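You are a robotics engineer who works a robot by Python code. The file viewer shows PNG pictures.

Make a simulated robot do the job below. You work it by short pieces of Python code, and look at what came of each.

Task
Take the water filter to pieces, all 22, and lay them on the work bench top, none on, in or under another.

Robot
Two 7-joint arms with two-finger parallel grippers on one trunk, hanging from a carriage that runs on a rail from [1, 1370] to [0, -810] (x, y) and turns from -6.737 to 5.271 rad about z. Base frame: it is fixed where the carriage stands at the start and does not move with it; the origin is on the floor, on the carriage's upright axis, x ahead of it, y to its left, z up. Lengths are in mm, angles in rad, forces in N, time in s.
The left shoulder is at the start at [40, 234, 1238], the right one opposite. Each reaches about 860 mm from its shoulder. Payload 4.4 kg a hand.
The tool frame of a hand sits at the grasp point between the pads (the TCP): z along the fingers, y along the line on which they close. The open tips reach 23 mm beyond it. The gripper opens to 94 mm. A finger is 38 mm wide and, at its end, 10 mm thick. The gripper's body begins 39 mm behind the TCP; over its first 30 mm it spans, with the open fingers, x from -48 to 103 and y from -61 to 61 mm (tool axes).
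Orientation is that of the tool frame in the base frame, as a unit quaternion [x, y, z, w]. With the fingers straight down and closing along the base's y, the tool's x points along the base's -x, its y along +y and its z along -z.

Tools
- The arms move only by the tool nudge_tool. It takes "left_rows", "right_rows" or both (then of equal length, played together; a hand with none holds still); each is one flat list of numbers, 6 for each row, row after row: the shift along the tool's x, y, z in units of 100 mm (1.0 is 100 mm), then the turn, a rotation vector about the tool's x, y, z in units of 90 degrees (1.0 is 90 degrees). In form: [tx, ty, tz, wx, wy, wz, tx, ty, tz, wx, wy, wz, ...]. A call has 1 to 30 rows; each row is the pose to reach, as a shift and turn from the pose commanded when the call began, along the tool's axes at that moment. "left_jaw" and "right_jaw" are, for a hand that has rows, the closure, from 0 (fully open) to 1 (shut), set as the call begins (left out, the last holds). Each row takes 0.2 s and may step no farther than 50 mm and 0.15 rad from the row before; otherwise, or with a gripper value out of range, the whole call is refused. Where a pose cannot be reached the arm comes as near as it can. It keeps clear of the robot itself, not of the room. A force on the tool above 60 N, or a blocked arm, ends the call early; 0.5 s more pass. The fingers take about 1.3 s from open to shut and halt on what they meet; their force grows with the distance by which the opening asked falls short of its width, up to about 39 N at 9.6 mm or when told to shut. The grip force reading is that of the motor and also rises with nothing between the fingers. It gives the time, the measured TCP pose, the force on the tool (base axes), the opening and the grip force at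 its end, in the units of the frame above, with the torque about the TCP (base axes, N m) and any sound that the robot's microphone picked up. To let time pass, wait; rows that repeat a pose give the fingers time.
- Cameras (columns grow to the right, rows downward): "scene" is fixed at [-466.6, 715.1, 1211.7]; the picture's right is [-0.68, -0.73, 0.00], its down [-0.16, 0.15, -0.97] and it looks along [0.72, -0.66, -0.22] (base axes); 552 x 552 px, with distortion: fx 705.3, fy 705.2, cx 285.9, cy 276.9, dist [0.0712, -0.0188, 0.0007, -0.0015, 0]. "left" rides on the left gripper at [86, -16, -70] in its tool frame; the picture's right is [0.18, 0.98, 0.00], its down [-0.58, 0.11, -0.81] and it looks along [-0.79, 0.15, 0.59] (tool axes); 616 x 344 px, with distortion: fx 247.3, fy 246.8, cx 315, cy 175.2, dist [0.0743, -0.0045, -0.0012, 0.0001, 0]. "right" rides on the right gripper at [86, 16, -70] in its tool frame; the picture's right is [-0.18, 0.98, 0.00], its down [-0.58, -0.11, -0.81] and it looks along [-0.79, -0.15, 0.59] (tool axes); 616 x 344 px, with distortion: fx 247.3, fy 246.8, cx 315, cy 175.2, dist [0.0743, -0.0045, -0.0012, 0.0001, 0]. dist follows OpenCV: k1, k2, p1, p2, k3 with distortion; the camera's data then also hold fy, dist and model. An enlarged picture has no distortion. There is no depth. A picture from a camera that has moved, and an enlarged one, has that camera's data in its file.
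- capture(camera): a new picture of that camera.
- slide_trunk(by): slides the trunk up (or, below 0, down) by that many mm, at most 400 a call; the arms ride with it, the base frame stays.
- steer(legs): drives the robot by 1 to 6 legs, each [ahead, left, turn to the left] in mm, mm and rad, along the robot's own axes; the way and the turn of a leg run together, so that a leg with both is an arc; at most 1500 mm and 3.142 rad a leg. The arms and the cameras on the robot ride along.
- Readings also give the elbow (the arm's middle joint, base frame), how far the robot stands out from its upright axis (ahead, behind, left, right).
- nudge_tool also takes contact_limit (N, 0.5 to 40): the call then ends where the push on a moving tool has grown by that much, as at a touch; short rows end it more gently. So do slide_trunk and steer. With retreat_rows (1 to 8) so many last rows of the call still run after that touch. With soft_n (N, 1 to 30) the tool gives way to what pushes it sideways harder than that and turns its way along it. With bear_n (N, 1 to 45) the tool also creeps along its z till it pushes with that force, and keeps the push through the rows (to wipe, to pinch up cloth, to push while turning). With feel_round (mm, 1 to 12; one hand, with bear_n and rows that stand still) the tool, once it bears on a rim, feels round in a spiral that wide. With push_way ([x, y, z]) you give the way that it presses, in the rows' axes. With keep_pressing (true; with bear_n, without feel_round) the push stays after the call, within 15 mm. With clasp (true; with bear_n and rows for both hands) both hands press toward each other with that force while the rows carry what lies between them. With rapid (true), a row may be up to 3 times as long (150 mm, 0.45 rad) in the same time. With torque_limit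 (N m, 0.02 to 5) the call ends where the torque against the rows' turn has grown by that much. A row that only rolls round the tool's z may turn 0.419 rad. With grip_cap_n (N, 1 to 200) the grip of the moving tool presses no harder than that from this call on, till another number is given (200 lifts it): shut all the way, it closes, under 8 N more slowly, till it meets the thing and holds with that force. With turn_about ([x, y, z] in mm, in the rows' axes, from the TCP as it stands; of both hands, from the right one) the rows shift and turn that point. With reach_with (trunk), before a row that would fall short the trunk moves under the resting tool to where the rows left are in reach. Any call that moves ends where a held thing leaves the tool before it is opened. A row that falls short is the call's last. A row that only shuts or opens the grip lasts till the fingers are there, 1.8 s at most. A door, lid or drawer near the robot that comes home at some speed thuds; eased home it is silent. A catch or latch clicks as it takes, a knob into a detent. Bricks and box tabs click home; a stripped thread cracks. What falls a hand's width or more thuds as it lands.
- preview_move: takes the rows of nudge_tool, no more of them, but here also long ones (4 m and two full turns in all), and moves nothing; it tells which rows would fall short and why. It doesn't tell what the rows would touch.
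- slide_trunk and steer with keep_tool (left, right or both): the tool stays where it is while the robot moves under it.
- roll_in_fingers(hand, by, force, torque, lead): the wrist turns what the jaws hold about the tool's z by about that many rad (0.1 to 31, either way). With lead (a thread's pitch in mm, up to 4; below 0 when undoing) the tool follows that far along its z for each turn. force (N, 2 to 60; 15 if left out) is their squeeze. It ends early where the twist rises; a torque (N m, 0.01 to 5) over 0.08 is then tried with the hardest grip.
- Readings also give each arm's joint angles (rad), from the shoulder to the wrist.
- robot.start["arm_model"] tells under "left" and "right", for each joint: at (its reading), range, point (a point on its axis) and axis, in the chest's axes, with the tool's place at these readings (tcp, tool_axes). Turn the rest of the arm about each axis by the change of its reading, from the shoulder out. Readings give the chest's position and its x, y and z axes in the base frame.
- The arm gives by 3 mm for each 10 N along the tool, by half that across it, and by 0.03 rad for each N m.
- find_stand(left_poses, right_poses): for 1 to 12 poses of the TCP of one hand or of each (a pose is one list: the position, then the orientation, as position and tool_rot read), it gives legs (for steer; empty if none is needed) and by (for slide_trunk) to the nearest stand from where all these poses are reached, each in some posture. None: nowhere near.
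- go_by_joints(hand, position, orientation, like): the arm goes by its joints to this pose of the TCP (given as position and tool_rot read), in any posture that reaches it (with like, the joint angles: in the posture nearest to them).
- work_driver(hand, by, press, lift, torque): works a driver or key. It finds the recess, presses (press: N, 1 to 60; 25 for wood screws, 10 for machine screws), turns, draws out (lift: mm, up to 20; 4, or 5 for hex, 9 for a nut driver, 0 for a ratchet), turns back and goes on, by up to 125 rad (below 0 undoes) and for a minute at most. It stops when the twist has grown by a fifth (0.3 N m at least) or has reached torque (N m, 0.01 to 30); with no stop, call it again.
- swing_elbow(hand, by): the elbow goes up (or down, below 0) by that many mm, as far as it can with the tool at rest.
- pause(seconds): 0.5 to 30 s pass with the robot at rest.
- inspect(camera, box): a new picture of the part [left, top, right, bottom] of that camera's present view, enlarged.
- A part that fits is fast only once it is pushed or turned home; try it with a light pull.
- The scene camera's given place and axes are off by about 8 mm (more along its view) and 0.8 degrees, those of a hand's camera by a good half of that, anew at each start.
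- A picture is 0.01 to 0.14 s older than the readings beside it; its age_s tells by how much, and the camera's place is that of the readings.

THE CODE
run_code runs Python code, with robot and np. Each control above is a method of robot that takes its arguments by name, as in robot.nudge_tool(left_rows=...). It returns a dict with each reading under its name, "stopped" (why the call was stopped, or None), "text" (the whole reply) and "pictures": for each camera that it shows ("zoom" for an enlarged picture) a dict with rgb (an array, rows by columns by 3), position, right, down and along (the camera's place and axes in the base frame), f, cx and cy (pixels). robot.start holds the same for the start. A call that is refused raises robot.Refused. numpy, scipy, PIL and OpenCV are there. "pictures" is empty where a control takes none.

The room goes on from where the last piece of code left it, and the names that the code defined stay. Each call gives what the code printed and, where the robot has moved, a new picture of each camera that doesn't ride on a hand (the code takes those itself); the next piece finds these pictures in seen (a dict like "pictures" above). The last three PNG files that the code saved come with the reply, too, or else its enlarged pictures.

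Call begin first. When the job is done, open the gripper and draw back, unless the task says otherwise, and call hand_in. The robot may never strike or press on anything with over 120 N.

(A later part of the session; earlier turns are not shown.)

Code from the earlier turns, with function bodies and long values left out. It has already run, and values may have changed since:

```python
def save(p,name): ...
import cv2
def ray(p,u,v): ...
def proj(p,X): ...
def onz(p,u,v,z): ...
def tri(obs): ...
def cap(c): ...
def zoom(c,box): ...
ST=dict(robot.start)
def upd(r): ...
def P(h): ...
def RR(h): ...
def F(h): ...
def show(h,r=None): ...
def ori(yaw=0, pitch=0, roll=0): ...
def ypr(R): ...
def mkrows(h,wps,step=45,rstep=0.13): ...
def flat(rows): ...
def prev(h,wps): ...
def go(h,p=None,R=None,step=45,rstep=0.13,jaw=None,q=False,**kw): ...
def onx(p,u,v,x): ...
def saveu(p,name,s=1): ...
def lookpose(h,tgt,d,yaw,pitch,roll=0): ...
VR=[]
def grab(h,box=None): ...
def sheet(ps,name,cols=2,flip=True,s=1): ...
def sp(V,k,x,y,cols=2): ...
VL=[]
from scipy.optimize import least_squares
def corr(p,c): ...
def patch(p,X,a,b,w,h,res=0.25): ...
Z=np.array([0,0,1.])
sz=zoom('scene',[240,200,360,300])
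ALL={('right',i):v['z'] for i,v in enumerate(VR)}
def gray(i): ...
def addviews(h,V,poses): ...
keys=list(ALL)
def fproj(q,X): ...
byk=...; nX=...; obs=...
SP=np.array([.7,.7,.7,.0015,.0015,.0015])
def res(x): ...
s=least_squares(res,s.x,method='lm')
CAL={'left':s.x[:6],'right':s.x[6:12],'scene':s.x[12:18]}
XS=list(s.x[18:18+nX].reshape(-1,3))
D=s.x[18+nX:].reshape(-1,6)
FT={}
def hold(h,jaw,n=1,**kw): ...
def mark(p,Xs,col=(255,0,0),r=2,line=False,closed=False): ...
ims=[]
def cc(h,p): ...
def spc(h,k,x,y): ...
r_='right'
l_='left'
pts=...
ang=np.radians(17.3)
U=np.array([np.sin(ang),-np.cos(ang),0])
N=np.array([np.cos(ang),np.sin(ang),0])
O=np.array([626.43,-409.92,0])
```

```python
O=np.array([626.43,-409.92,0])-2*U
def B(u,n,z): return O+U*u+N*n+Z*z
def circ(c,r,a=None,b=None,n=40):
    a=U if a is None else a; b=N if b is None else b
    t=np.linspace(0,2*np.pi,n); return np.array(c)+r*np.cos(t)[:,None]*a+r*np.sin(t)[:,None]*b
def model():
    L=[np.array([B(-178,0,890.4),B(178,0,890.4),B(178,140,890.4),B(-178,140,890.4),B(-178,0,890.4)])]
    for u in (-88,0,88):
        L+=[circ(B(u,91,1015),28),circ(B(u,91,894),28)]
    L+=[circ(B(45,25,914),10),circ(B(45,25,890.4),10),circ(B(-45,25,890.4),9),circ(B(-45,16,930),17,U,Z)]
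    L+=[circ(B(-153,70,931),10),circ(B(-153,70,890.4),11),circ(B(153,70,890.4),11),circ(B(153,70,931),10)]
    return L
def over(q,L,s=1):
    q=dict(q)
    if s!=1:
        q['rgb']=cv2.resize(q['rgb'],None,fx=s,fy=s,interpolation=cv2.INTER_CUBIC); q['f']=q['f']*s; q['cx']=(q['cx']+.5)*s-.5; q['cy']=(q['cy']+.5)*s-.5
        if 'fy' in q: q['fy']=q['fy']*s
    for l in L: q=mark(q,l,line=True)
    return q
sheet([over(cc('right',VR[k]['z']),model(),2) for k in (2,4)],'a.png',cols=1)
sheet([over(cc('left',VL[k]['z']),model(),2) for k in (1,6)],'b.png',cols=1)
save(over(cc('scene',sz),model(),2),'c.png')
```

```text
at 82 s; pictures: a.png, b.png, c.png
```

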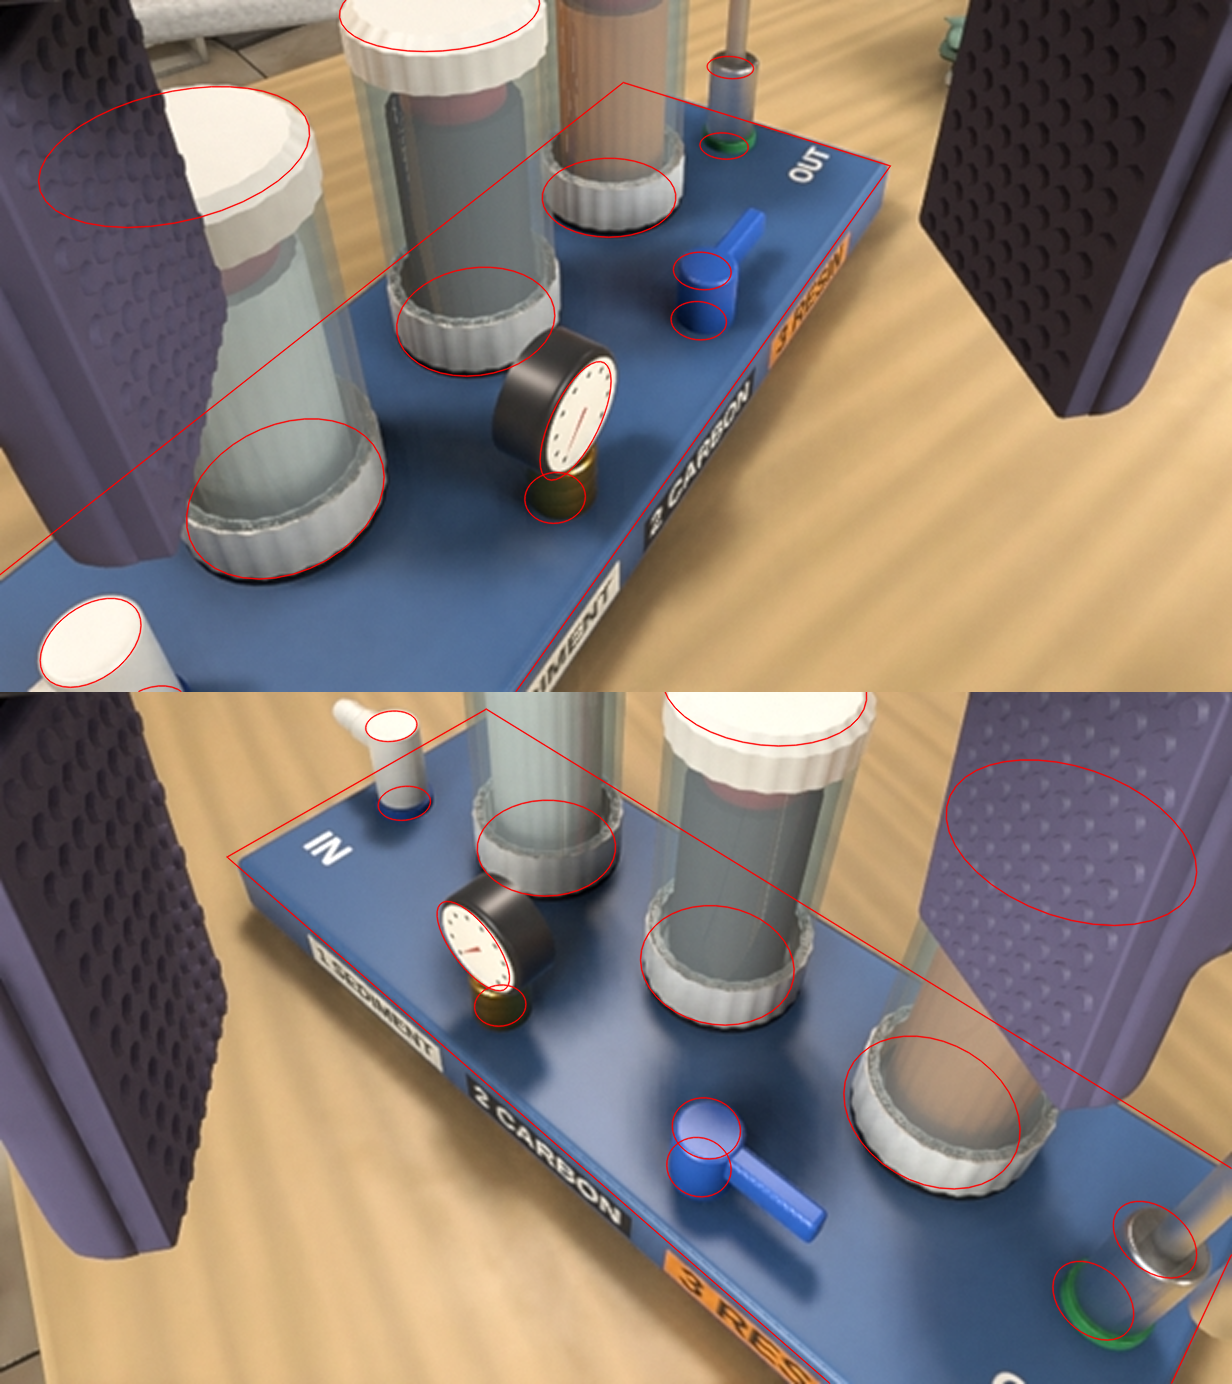

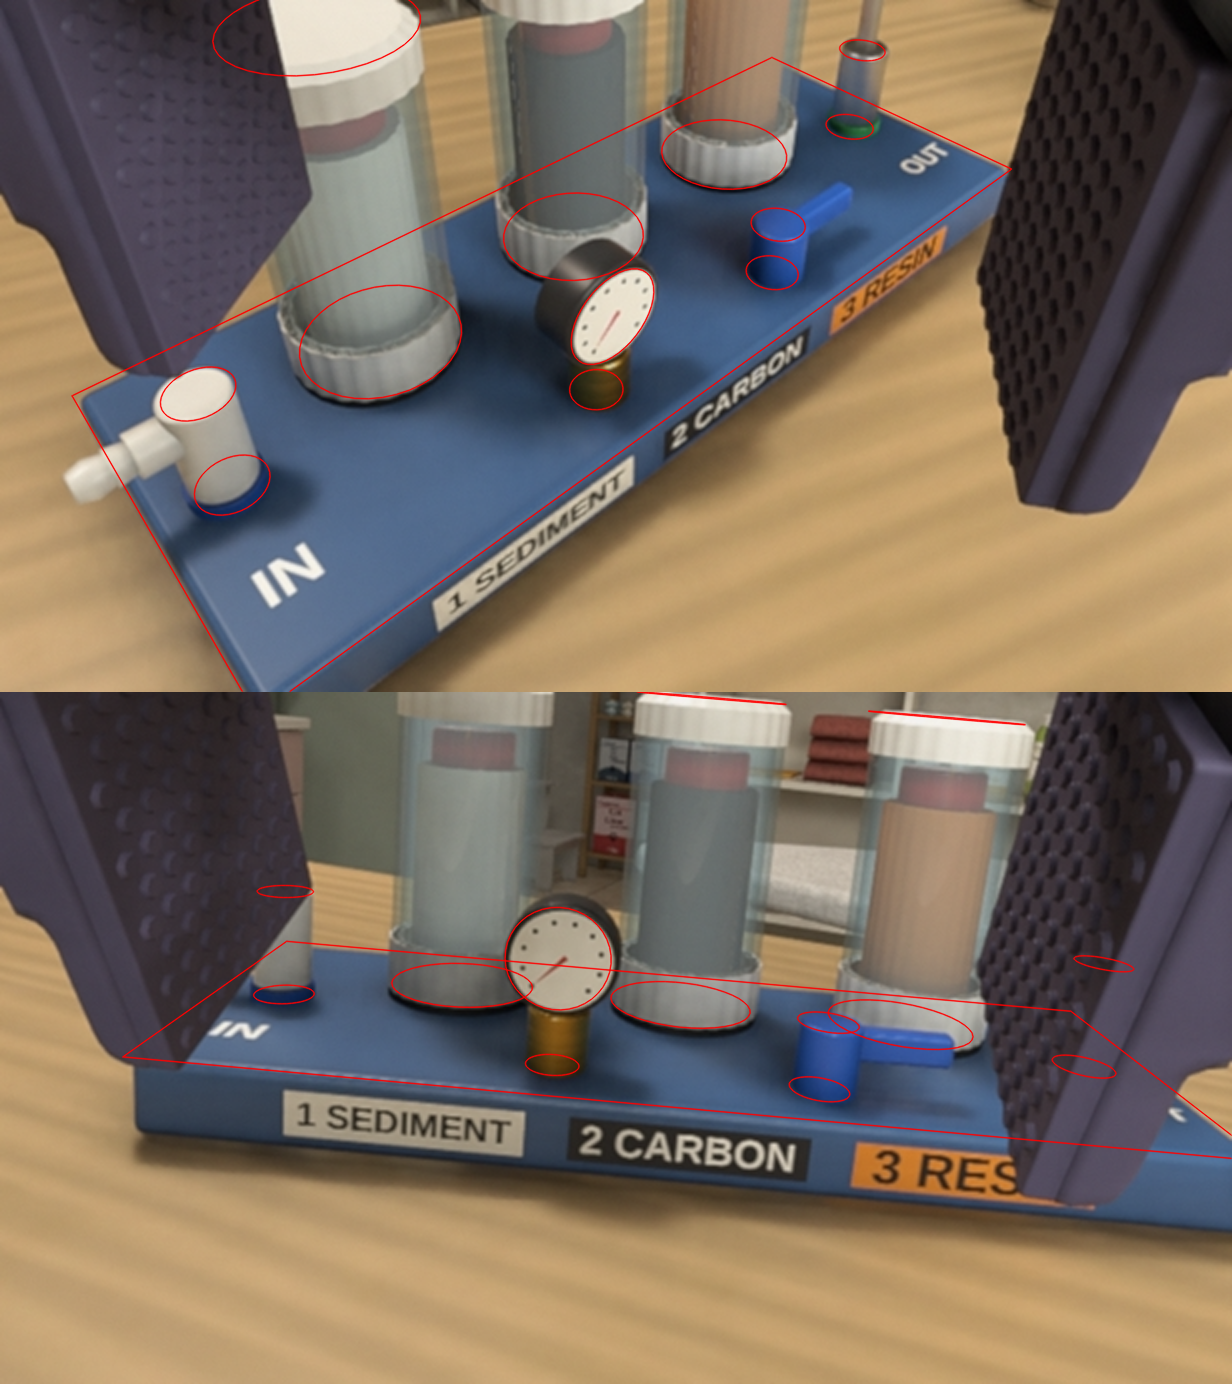

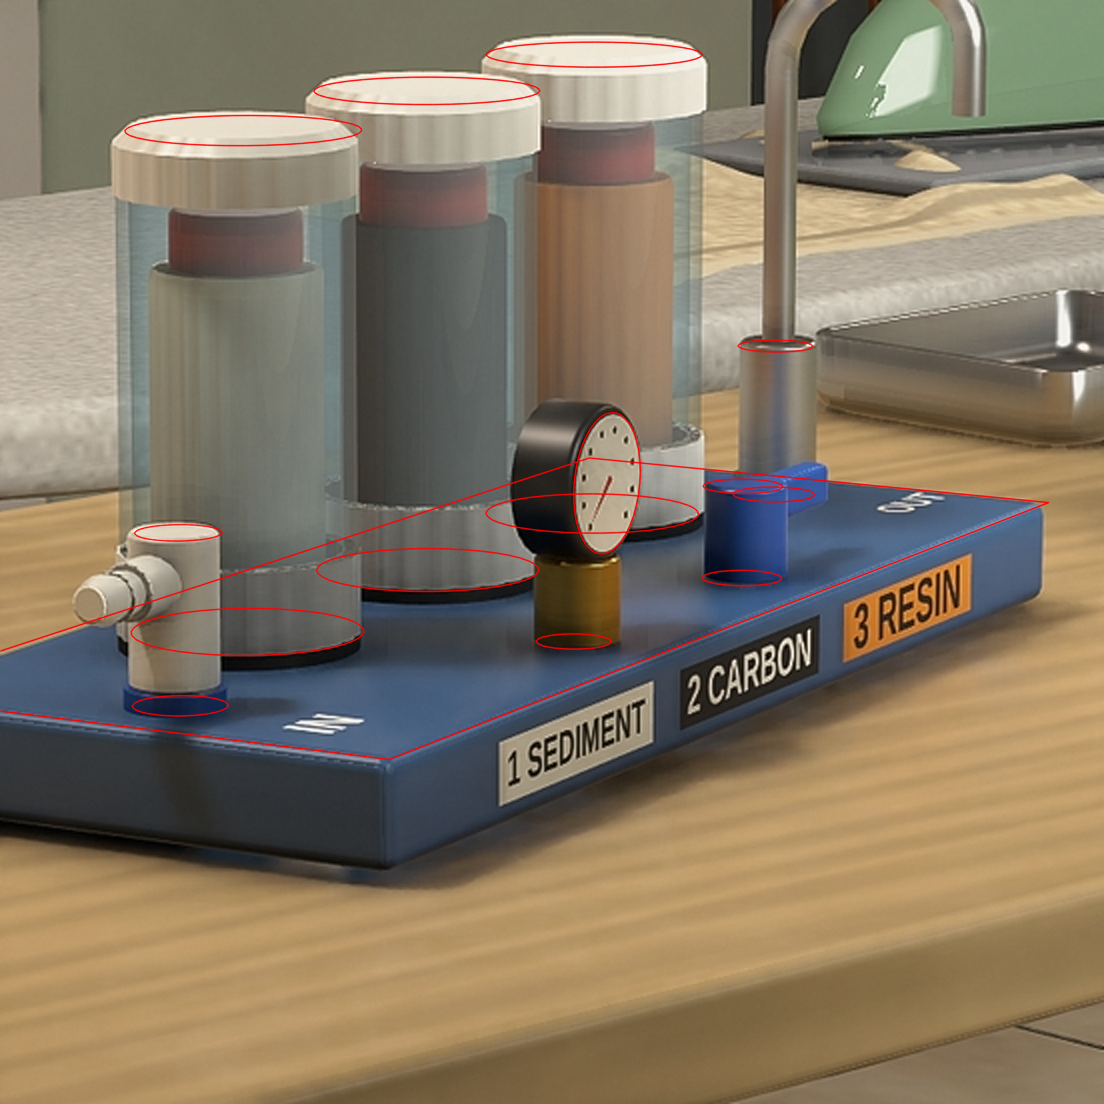

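```python
O=np.array([626.43,-409.92,0])-1*U
ZT=889.5
def model():
    L=[np.array([B(-175,0,ZT),B(175,0,ZT),B(175,140,ZT),B(-175,140,ZT),B(-175,0,ZT)])]
    for u in (-90,0,90):
        L+=[circ(B(u,92,1011),29.5),circ(B(u,92,997.5),29.5),circ(B(u,92,893),29.5)]
    L+=[circ(B(45,24,914),11),circ(B(45,24,ZT),11),circ(B(-45,24,ZT),10),circ(B(-45,15,930),17,U,Z)]
    L+=[circ(B(-155,70,931),11),circ(B(-155,70,ZT),12),circ(B(155,70,ZT),12),circ(B(155,70,931),11)]
    return L
go('right',(400,-620,1120),ori(0,0),q=True)
go('left',B(-90,92,1075)-N*70,ori(17.3,0))
z1=cc('left',zoom('left',[185,45,445,225]))
go('left',B(-90,92,1060),ori(17.3,0))
z2=cc('left',zoom('left',[170,10,470,180]))
sheet([over(z,model(),2) for z in (z1,z2)],'a.png',cols=1)
sheet([over(cc('right',VR[k]['z']),model(),2) for k in (2,4)],'b.png',cols=1)
print(ST['left_joint angles'])
```

```text
left t 85.2 p [ 619.4 -316.6 1074.9] rpy [17.5 -0.1  0.4] F [-0.7  0.3 -0.2] T [-0.01  0.02  0.03] w 94.1 g 0.1 stop None
left t 86.1 p [ 687.9 -295.4 1062.9] rpy [17.5  0.1 -0.2] F [-1.1 -0.5 -0.1] T [0.04 0.   0.05] w 94.1 g 0.1 stop None
[1.527, 0.044, -1.553, 0.728, 1.531, -1.545, 0.99]
at 86 s; pictures: scene, a.png, b.png
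```

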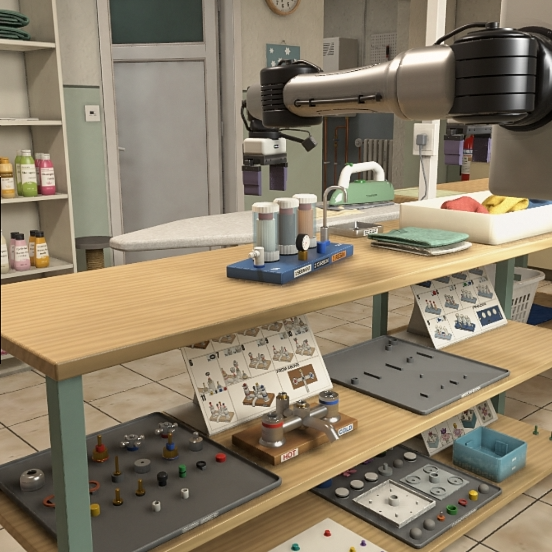

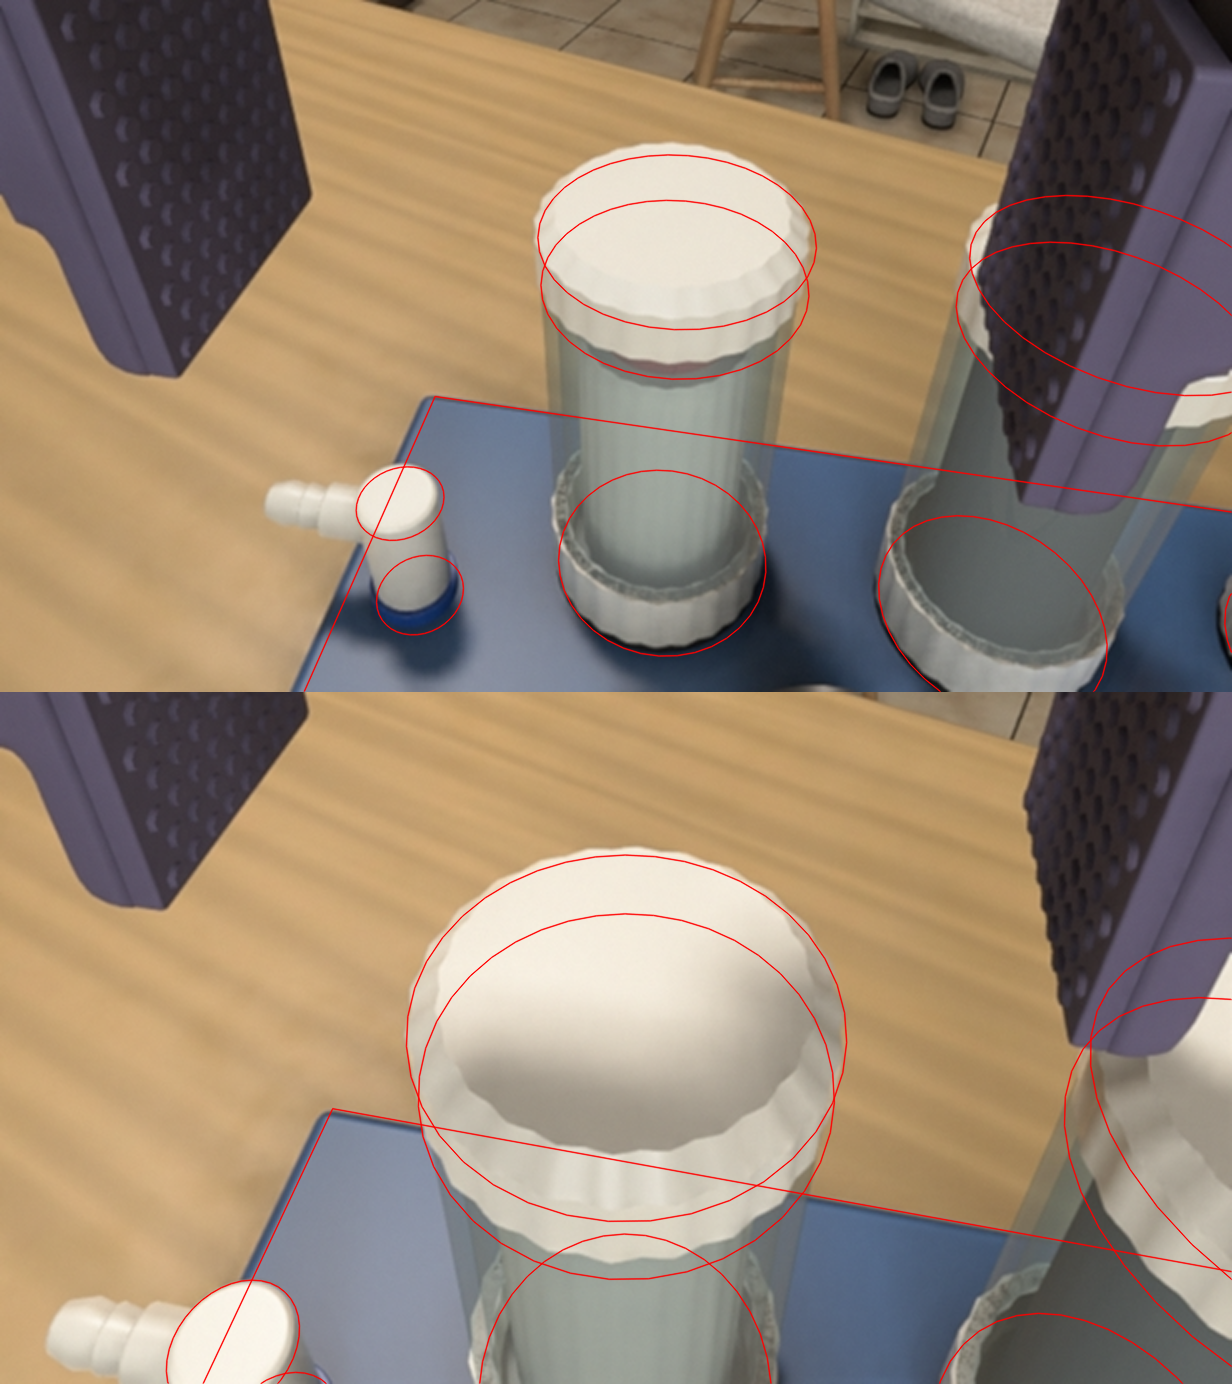

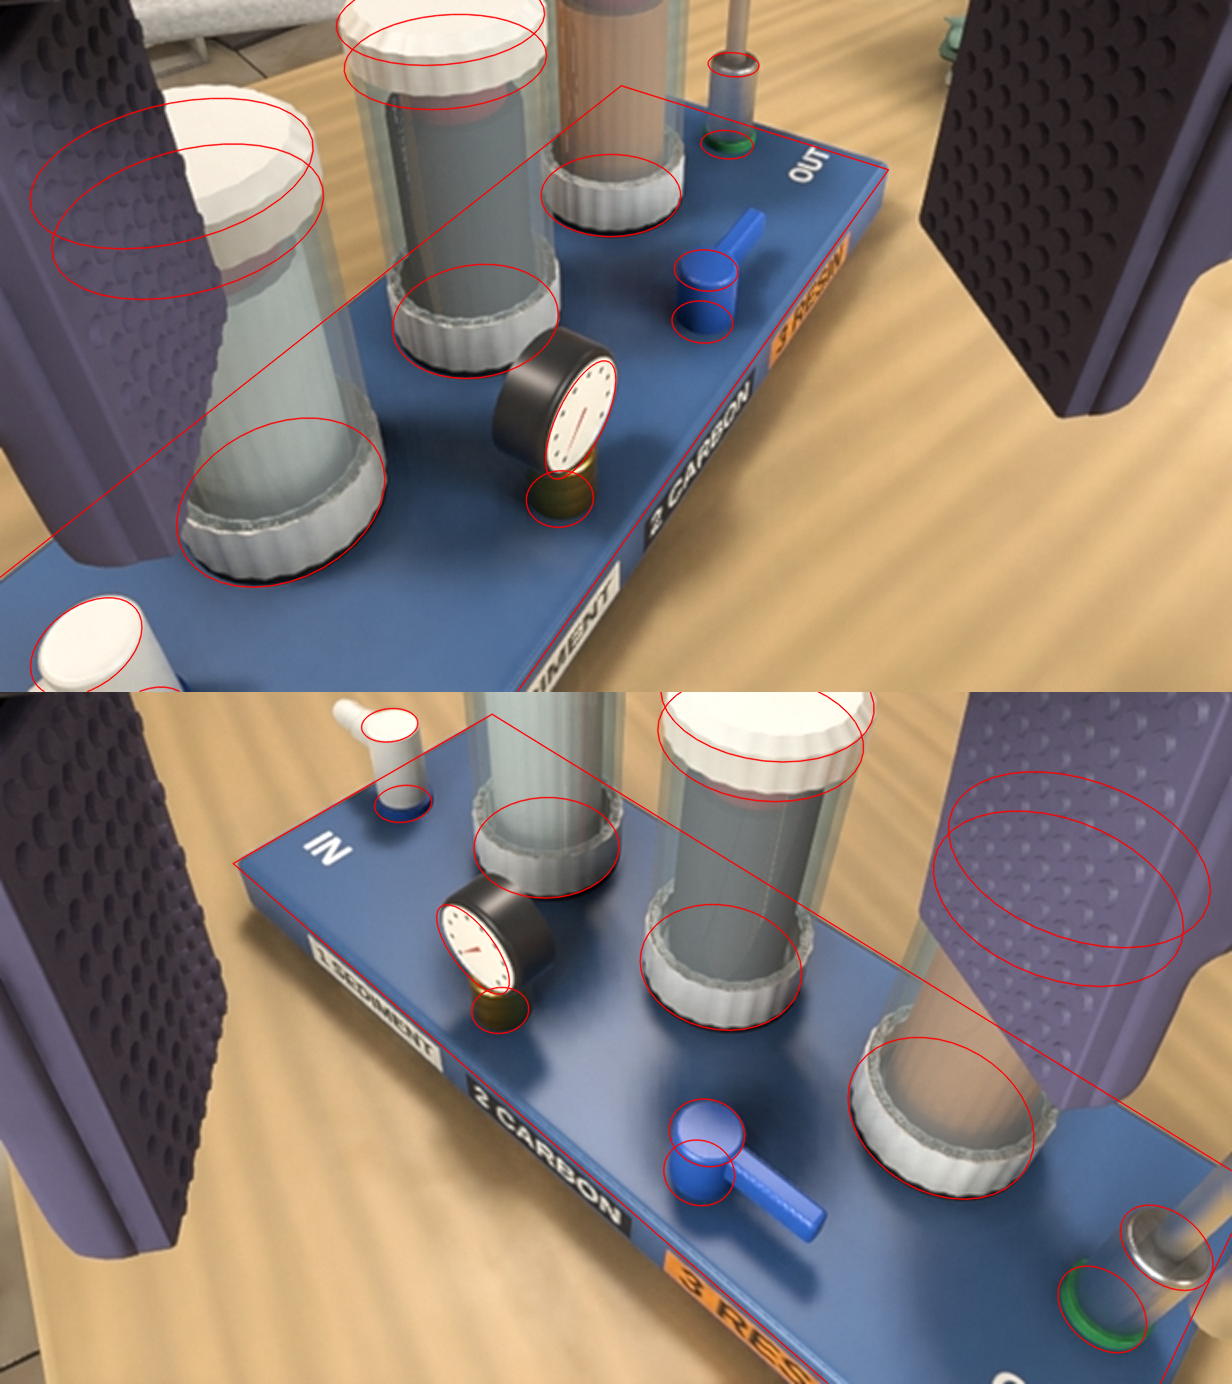

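```python
def go(h,p=None,R=None,step=40,rstep=0.12,jaw=None,q=False,fine=False,**kw):
    p=P(h) if p is None else np.array(p,float); R=RR(h) if R is None else R
    while True:
        rows=mkrows(h,[(p,R)],step,rstep); more=len(rows)>29; rows=rows[:29]; rows.append(rows[-1])
        a={h+'_rows':flat(rows)}
        if jaw is not None: a[h+'_jaw']=float(jaw)
        r=upd(robot.nudge_tool(**a,**kw))
        if not more or r['stopped']: break
    if fine and not r['stopped']:
        for i in range(2):
            if np.linalg.norm(P(h)-p)<0.8 and (RR(h).inv()*R).magnitude()<0.007: break
            if np.linalg.norm(P(h)-p)>15: print('FAR OFF',P(h)-p); break
            rows=mkrows(h,[(p,R)]); r=upd(robot.nudge_tool(**{h+'_rows':flat(rows+rows[-1:])}))
    if not q or r['stopped'] or np.linalg.norm(P(h)-p)>6: show(h)
    return r
def rel(h,d,step=40,q=False,n=None,**kw):
    d=np.array(d,float); n=n or max(1,int(np.ceil(np.linalg.norm(d)/step))); t=RR(h).inv().apply(d)/100
    rows=[list(t*i/n)+[0,0,0] for i in range(1,n+1)]
    if n<30: rows.append(rows[-1])
    r=upd(robot.nudge_tool(**{h+'_rows':flat(rows)},**kw))
    if not q: show(h)
    return r
go('left',(600,-80,1080),ori(0,0),q=True)
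go('left',(600,-50,905),ori(0,0),jaw=0.7,fine=True)
r=rel('left',(0,0,-35),step=2,contact_limit=3); print(r['text'])
r=upd(robot.pause(seconds=0.5)); show('left')
```

```text
left t 90.5 p [599.  -47.9 905.9] rpy [ 0.   0.2 -0.3] F [-0.6  0.3 -0.2] T [ 0.01  0.01 -0.01] w 27.9 g 0.1 stop None
left t 93.7 p [599.9 -48.5 882.6] rpy [-0.1  0.2 -0.3] F [-0.5 -1.3 -0.1] T [0.02 0.02 0.  ] w 27.9 g 0.2 stop stopped in row 14 (left hand): the force on the tool changed by as much as was asked; the commanded pose now lies on the row's line, as far along as the tool got
time_s: 93.7
left_position: [599.9, -48.5, 882.6]
left_tool_rot: [0.001, 1.0, -0.003, 0.002]
left_force: [-0.5, -1.3, -0.1]
left_torque: [0.02, 0.02, 0.0]
left_width: 27.9
left_finger_force: 0.2
left_joint angles: [1.264, 0.677, -1.651, 1.288, 1.414, -1.237, 0.646]
left_elbow: [334.4, 115.2, 1153.9]
right_position: [399.9, -620.8, 1121.7]
right_tool_rot: [0.0, 1.0, -0.001, -0.001]
right_force: [-0.1, 0.0, -0.1]
right_torque: [0.02, -0.02, -0.02]
right_width: 93.8
right_finger_force: 0.1
right_joint angles: [1.833, 1.134, -1.773, 2.236, 1.677, -1.534, 1.086]
right_elbow: [223.2, -891.2, 1292.9]
left joints allow a turn about the tool's z of: [3.665, -2.269]
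trunk travel left (down, up): [-388.0, 382.0]
robot x, y, heading: [-4.2, -330.6, -0.001]
stands out: [653.0, 94.0, 517.0, 632.0]
chest position: [-0.5, -331.4, 1251.7]
chest axes: [[1.0, -0.0001, 0.0], [0.0001, 1.0, 0.0], [0.0, 0.0, 1.0]]
stopped in row 14 (left hand): the force on the tool changed by as much as was asked; the commanded pose now lies on the row's line, as far along as the tool got
left t 94.2 p [599.9 -48.5 882.6] rpy [-0.1  0.1 -0.5] F [ 0.7 -0.4  0.1] T [0.01 0.01 0.02] w 27.9 g 0.0 stop None
at 94 s; pictures: scene
```

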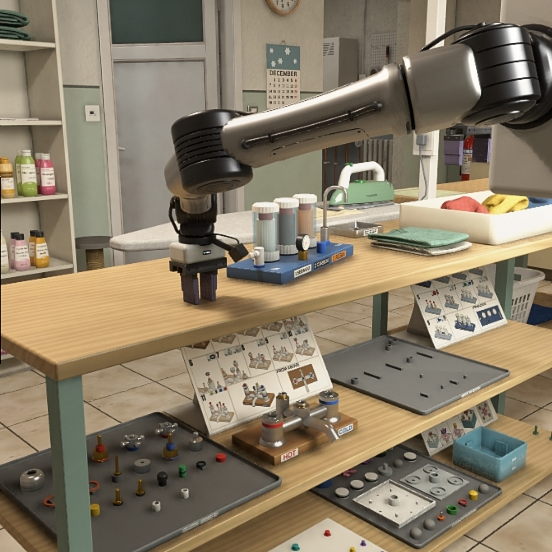

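```python
r=rel('left',(0,0,-1.5),step=1); r=rel('left',(0,0,-1),step=1)
ZB=860.
go('left',(600,-60,1080),ori(10,0),q=True,jaw=0.15)
H=[B(-90.5,93,0),B(0,93,0),B(90.5,93,0)]
go('left',H[0]+Z*1060,ori(17.3,0),fine=True)
go('left',H[0]+Z*1005,ori(17.3,0),step=10,contact_limit=4,fine=True)
z1=cc('left',cap('left')); saveu(z1,'a.png',2)
```

```text
left t 94.8 p [599.9 -48.4 882.5] rpy [ 0.   0.1 -0.2] F [-0.6 -0.3  3.5] T [0.06 0.09 0.03] w 27.9 g 0.1 stop None
left t 95.3 p [599.9 -48.5 882.5] rpy [ 0.  -0.  -0.1] F [-1.   0.   3.9] T [0.13 0.04 0.05] w 27.9 g 0.1 stop None
left t 100.1 p [ 687.8 -293.1 1061.1] rpy [16.9 -0.  -0.2] F [ 0.1  0.6 -0.6] T [-0.01 -0.01 -0.01] w 79.7 g 0.0 stop None
left t 104.3 p [ 687.7 -295.1 1005.4] rpy [17.5 -0.  -0.1] F [-0.3  0.   0.4] T [-0.01  0.02  0.  ] w 79.7 g 0.1 stop None
at 104 s; pictures: scene, a.png
```

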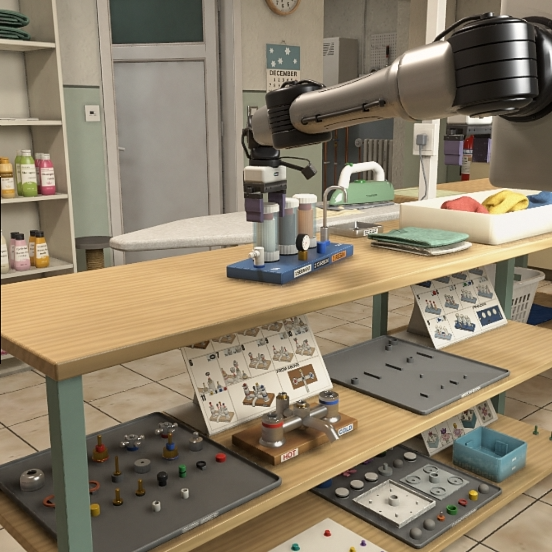

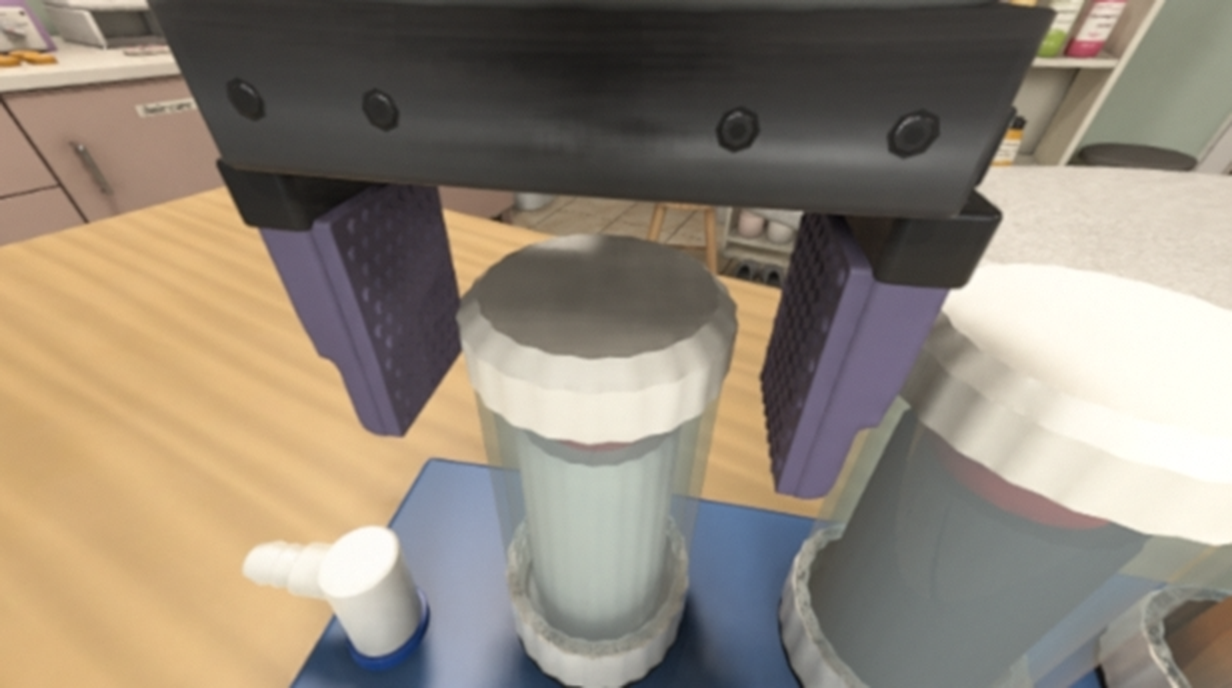

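```python
hold('left',1,grip_cap_n=30); upd(robot.pause(seconds=0.5)); show('left')
for i in range(8):
    r=rel('left',(0,0,1.2),step=1.2)
    if 'sound' in r['text'].lower(): print(r['text'][-300:])
    if F('left')[2]<-15: break
save(zoom('scene',[215,170,365,320]),'a.png'); saveu(cap('left'),'b.png',2)
```

```text
left t 106.2 p [ 686.7 -295.6 1003.9] rpy [17.5 -0.  -0.2] F [ 0.5 -1.3  0.2] T [ 0.12 -0.09  0.09] w 57.7 g 25.5 stop None
left t 106.7 p [ 686.7 -295.6 1003.9] rpy [17.6 -0.1 -0.2] F [-0.8 -1.5 -1.3] T [ 0.12 -0.1   0.07] w 57.7 g 25.5 stop None
left t 107.2 p [ 686.7 -295.6 1003.9] rpy [17.6 -0.1 -0.2] F [ 1.7 -0.4 -4.6] T [-0.09 -0.11 -0.07] w 57.7 g 25.6 stop None
left t 107.7 p [ 686.7 -295.6 1003.9] rpy [17.6 -0.1 -0.2] F [ 4.  -1.2 -7.4] T [-0.06  0.07 -0.09] w 57.7 g 25.6 stop None
left t 108.2 p [ 686.7 -295.6 1003.9] rpy [17.6 -0.1 -0.2] F [ 0.8 -0.1 -9.6] T [-0.09 -0.17 -0.06] w 57.7 g 25.6 stop None
left t 108.7 p [ 687.  -296.5 1004.7] rpy [17.7 -0.1 -0.2] F [  3.4   0.1 -12.3] T [-0.22 -0.2   0.04] w 57.7 g 25.4 stop None
left t 109.2 p [ 687.  -296.8 1004.7] rpy [17.8 -0.3 -0.2] F [  2.1   0.7 -16.6] T [-0.01  0.08  0.11] w 57.7 g 25.4 stop None
at 109 s; pictures: scene, a.png, b.png
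```

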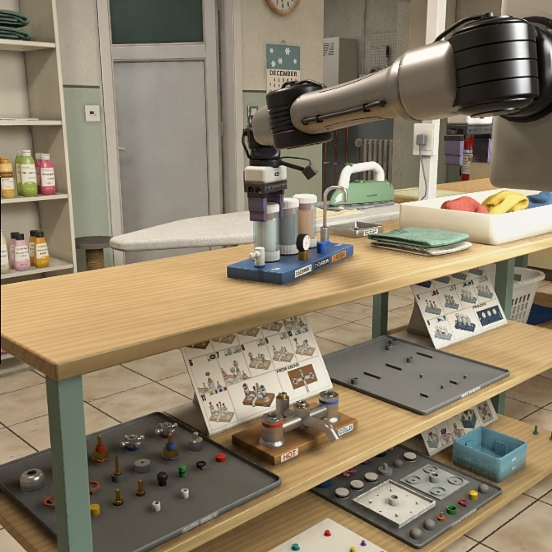

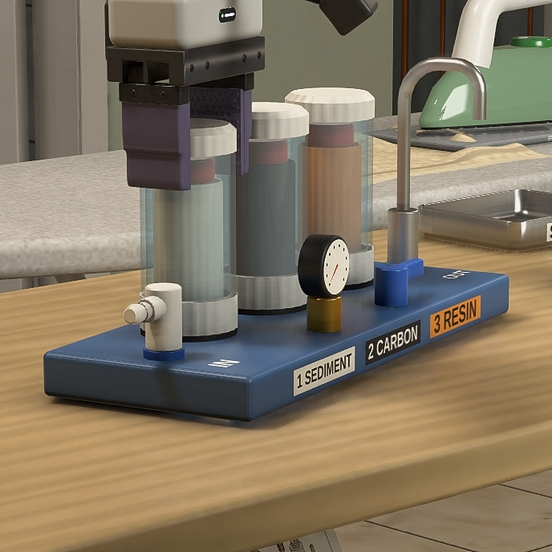

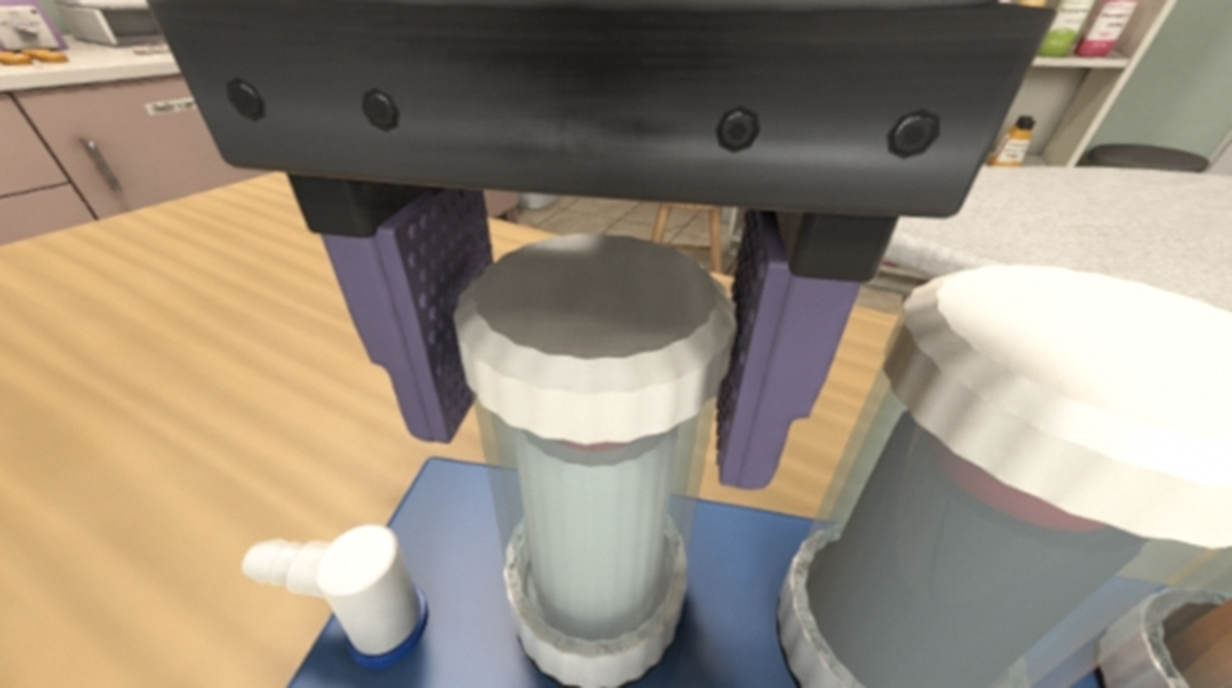

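```python
rel('left',(0,0,-5.5),step=2)
def twist(h,deg,n=None,dz=0,q=False,**kw):
    # deg>0: anticlockwise seen from above (tool pointing down)
    n=n or max(1,int(np.ceil(abs(deg)/3)))
    rows=[[0,0,-dz/100*i/n,0,0,-deg/90*i/n] for i in range(1,n+1)]
    if n<30: rows.append(rows[-1])
    r=upd(robot.nudge_tool(**{h+'_rows':flat(rows)},**kw))
    if not q: show(h)
    return r
for i in range(5):
    r=twist('left',2,n=2,torque_limit=0.5)
    if r['stopped'] or abs(ST['left_torque'][2])>0.7: break
print(r['text'][-400:])
save(zoom('scene',[215,170,365,320]),'a.png'); saveu(cap('left'),'b.png',2)
```

```text
left t 110.1 p [ 687.5 -296.8 1004.7] rpy [17.6 -0.3 -0.2] F [-5.6  3.  -4.6] T [0.01 0.13 0.04] w 57.7 g 25.6 stop None
left t 110.8 p [ 687.5 -296.8 1004.7] rpy [18.2 -0.  -0.2] F [-2.5  1.  -5.8] T [ 0.1   0.01 -0.36] w 57.7 g 25.9 stop None
left t 111.5 p [ 686.4 -295.4 1005.6] rpy [20.1 -0.2 -0.2] F [-3.6  1.5 -5.8] T [ 0.   -0.05 -0.46] w 57.7 g 25.3 stop None
left t 112.2 p [ 686.4 -295.5 1005.6] rpy [22.4 -0.2 -0.2] F [-3.6  1.2 -6.7] T [-0.06 -0.14 -0.43] w 57.7 g 25.3 stop None
left t 112.9 p [ 686.4 -295.5 1005.6] rpy [24.5 -0.1 -0.1] F [-1.   1.5 -5.2] T [ 0.17  0.21 -0.32] w 57.7 g 25.7 stop None
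left t 113.6 p [ 686.4 -295.5 1005.7] rpy [26.7 -0.1 -0.1] F [-2.8  1.7 -7. ] T [ 0.15  0.17 -0.34] w 57.7 g 25.9 stop None
5, 1.136, -1.784, 2.238, 1.656, -1.517, 1.087]
right_elbow: [223.2, -894.1, 1298.2]
left joints allow a turn about the tool's z of: [4.014, -1.92]
trunk travel left (down, up): [-398.0, 372.0]
robot x, y, heading: [-4.2, -330.6, -0.001]
stands out: [741.0, 94.0, 293.0, 632.0]
chest position: [-1.1, -331.5, 1260.0]
chest axes: [[1.0, -0.0001, -0.0009], [0.0001, 1.0, 0.0002], [0.0009, -0.0002, 1.0]]
at 114 s; pictures: scene, a.png, b.png
```

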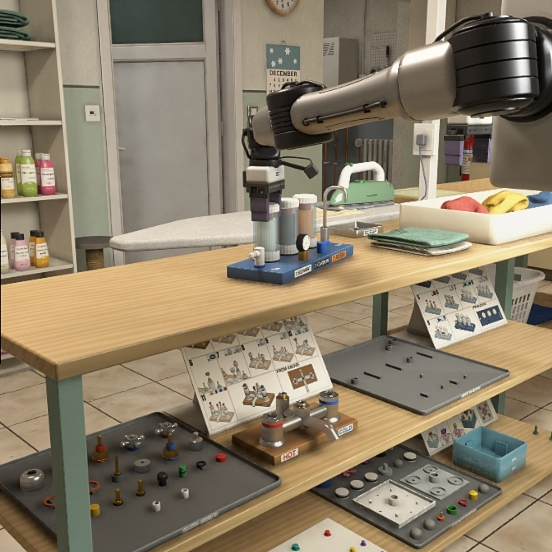

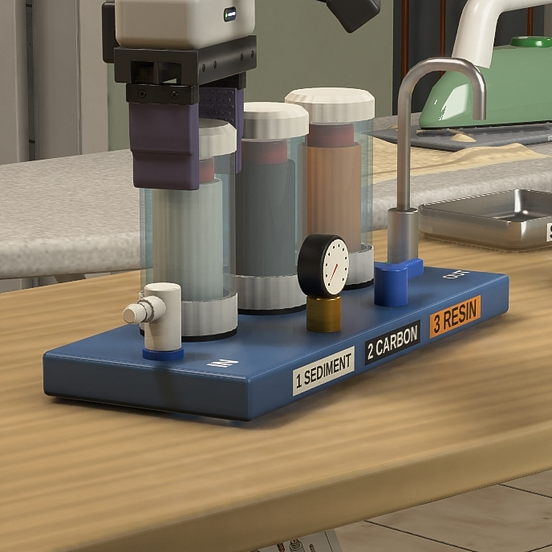

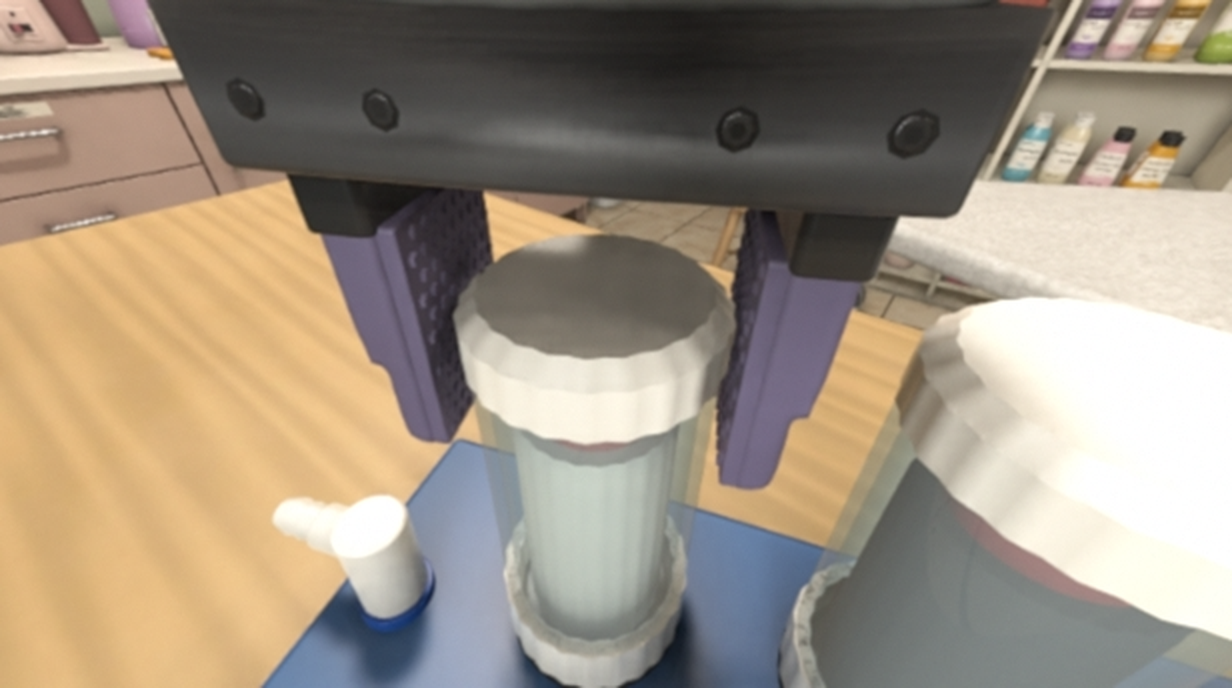

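```python
def snd(r):
    for l in r['text'].split('\n'):
        if any(w in l.lower() for w in ('sound','click','thud','heard','crack')): print('   >>',l)
for i in range(9):
    r=twist('left',10,n=3,torque_limit=0.5); snd(r)
    if r['stopped'] or abs(ST['left_torque'][2])>0.8: break
save(zoom('scene',[215,170,365,320]),'a.png'); saveu(cap('left'),'b.png',2)
```

```text
left t 114.6 p [ 686.5 -295.6 1005.7] rpy [37.1 -0.2 -0.2] F [-3.8  1.1 -6.3] T [ 0.16  0.21 -0.15] w 57.7 g 25.6 stop None
left t 115.5 p [ 686.6 -295.7 1005.8] rpy [47.  -0.2 -0.2] F [-3.8  1.  -4.7] T [ 0.06 -0.05 -0.02] w 57.7 g 25.6 stop None
left t 116.4 p [ 686.7 -295.7 1005.8] rpy [57.1 -0.3 -0.2] F [-3.   1.  -4.8] T [ 0.13  0.33 -0.02] w 57.7 g 26.1 stop None
left t 117.2 p [ 686.8 -295.8 1005.9] rpy [67.2 -0.2 -0.3] F [-3.4  1.1 -3.2] T [-0.04 -0.02 -0.08] w 57.7 g 26.1 stop None
left t 118.1 p [ 686.9 -295.8 1006. ] rpy [77.2 -0.3 -0.2] F [-3.2  0.9 -3.8] T [ 0.04  0.07 -0.02] w 57.7 g 25.6 stop None
left t 119.1 p [ 688.2 -296.5 1004.9] rpy [87.2 -0.3 -0.2] F [-4.9  0.3 -2.9] T [-0.03 -0.16 -0.03] w 57.7 g 25.2 stop None
left t 120.1 p [ 688.3 -296.5 1004.9] rpy [97.2 -0.4 -0.1] F [-0.7 -1.1 -2.9] T [ 0.08  0.11 -0.01] w 57.7 g 25.9 stop None
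left t 121.1 p [ 688.4 -296.5 1005. ] rpy [107.2  -0.4  -0.2] F [0.  0.2 0.4] T [-0.11  0.14 -0.07] w 57.7 g 25.8 stop None
left t 122.0 p [ 688.5 -296.5 1005.1] rpy [117.2  -0.4  -0.1] F [ 1.  -0.8 -3. ] T [-0.02  0.04 -0.06] w 57.7 g 25.7 stop None
at 122 s; pictures: scene, a.png, b.png
```

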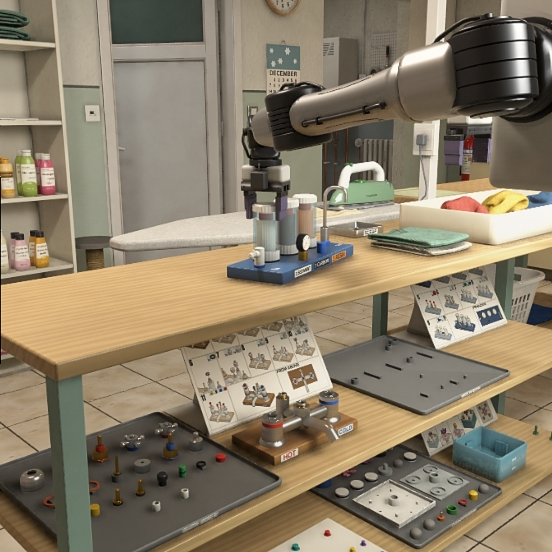

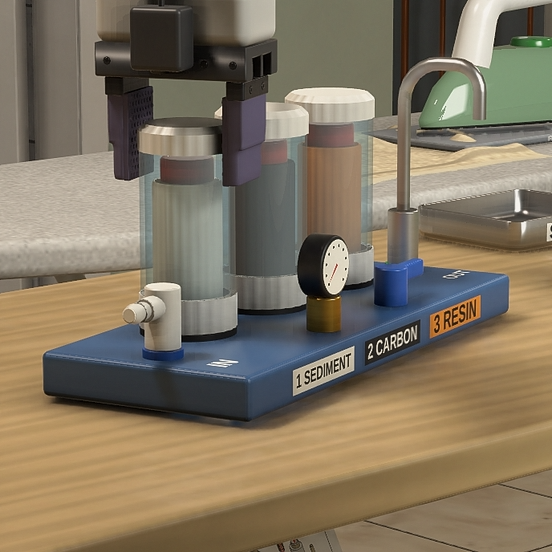

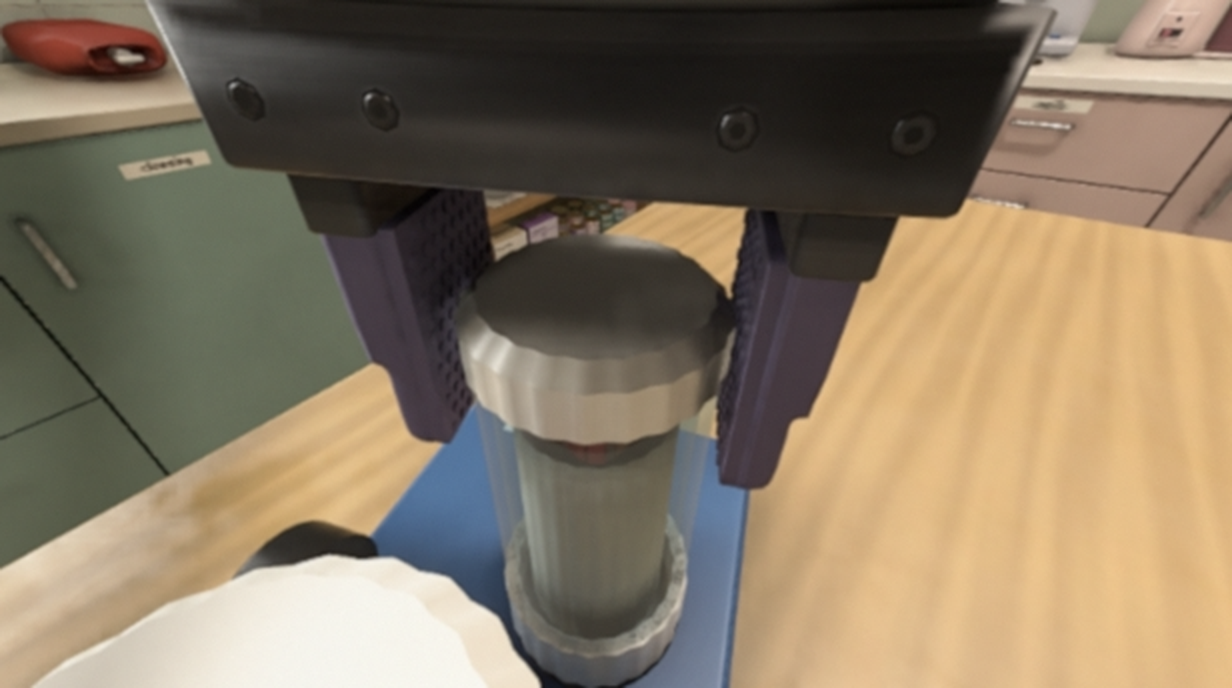

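```python
def pulltest(h,lim=8,n=6,d=1.2):
    tot=0
    for i in range(n):
        r=rel(h,(0,0,d),step=d,q=True); tot+=d; snd(r); print('  z',P(h)[2],'F',F(h))
        if F(h)[2]<-lim: return False,tot
    return True,tot
print(pulltest('left'))
```

```text
z 1005.1 F [ 2.  -0.9 -5. ]
  z 1005.1 F [  3.2  -0.2 -13.6]
(False, 2.4)
at 123 s; pictures: scene
```

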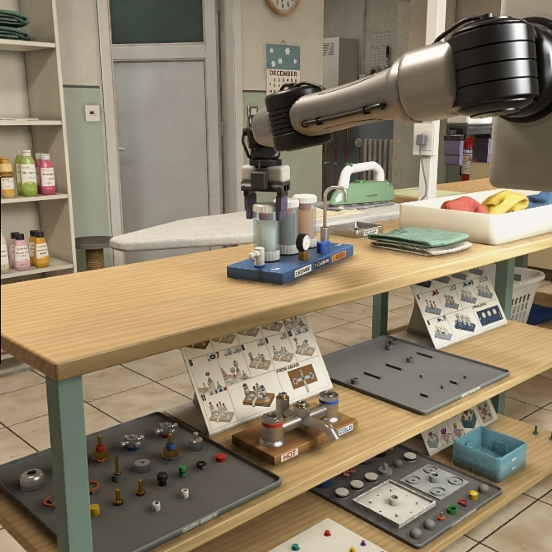

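```python
rel('left',(0,0,-3),step=1.5)
hold('left',1-68/94.); show('left')
H[0]=np.array([687.5,-296.1,0])
go('left',H[0]+Z*1005,ori(20,0),rstep=0.3,fine=True)
r=upd(robot.roll_in_fingers(hand='left',by=-3.2,force=20,lead=-3)); print(r['text'][-500:]); show('left')
save(zoom('scene',[215,170,365,320]),'a.png'); saveu(cap('left'),'b.png',2)
```

```text
left t 123.7 p [ 688.4 -296.5 1005.1] rpy [117.2  -0.4  -0.1] F [ 0.6  1.6 -0.9] T [-0.06  0.1   0.01] w 57.7 g 25.6 stop None
left t 124.5 p [ 688.4 -296.6 1005.1] rpy [117.2  -0.4  -0.1] F [0.3 0.2 0.4] T [ 0.01 -0.04 -0.01] w 67.7 g 0.1 stop None
left t 127.2 p [ 688.1 -296.9 1004.8] rpy [19.8 -0.1  0. ] F [ 0.3 -0.9  0.5] T [0.   0.01 0.01] w 67.7 g 0.1 stop None
 0.3]
right_mean force: [0.09, -0.2, -0.05]
right_torque: [-0.02, -0.01, 0.0]
right_width: 93.8
right_finger_force: 0.0
right_joint angles: [1.819, 1.136, -1.782, 2.238, 1.66, -1.52, 1.087]
right_elbow: [220.5, -891.0, 1297.2]
trunk travel left (down, up): [-396.0, 374.0]
robot x, y, heading: [-4.2, -330.6, -0.001]
stands out: [743.0, 94.0, 298.0, 632.0]
chest position: [-0.5, -331.3, 1258.5]
chest axes: [[1.0, -0.0001, 0.0], [0.0001, 1.0, 0.0], [0.0, 0.0, 1.0]]
fingers rolled: -3.194
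strokes: 3
left t 145.9 p [ 687.9 -295.3 1007.2] rpy [21.9 -0.2  0.7] F [-0.3  0.4 -0.1] T [0.02 0.01 0.01] w 72.3 g 0.0 stop None
at 146 s; pictures: scene, a.png, b.png
```

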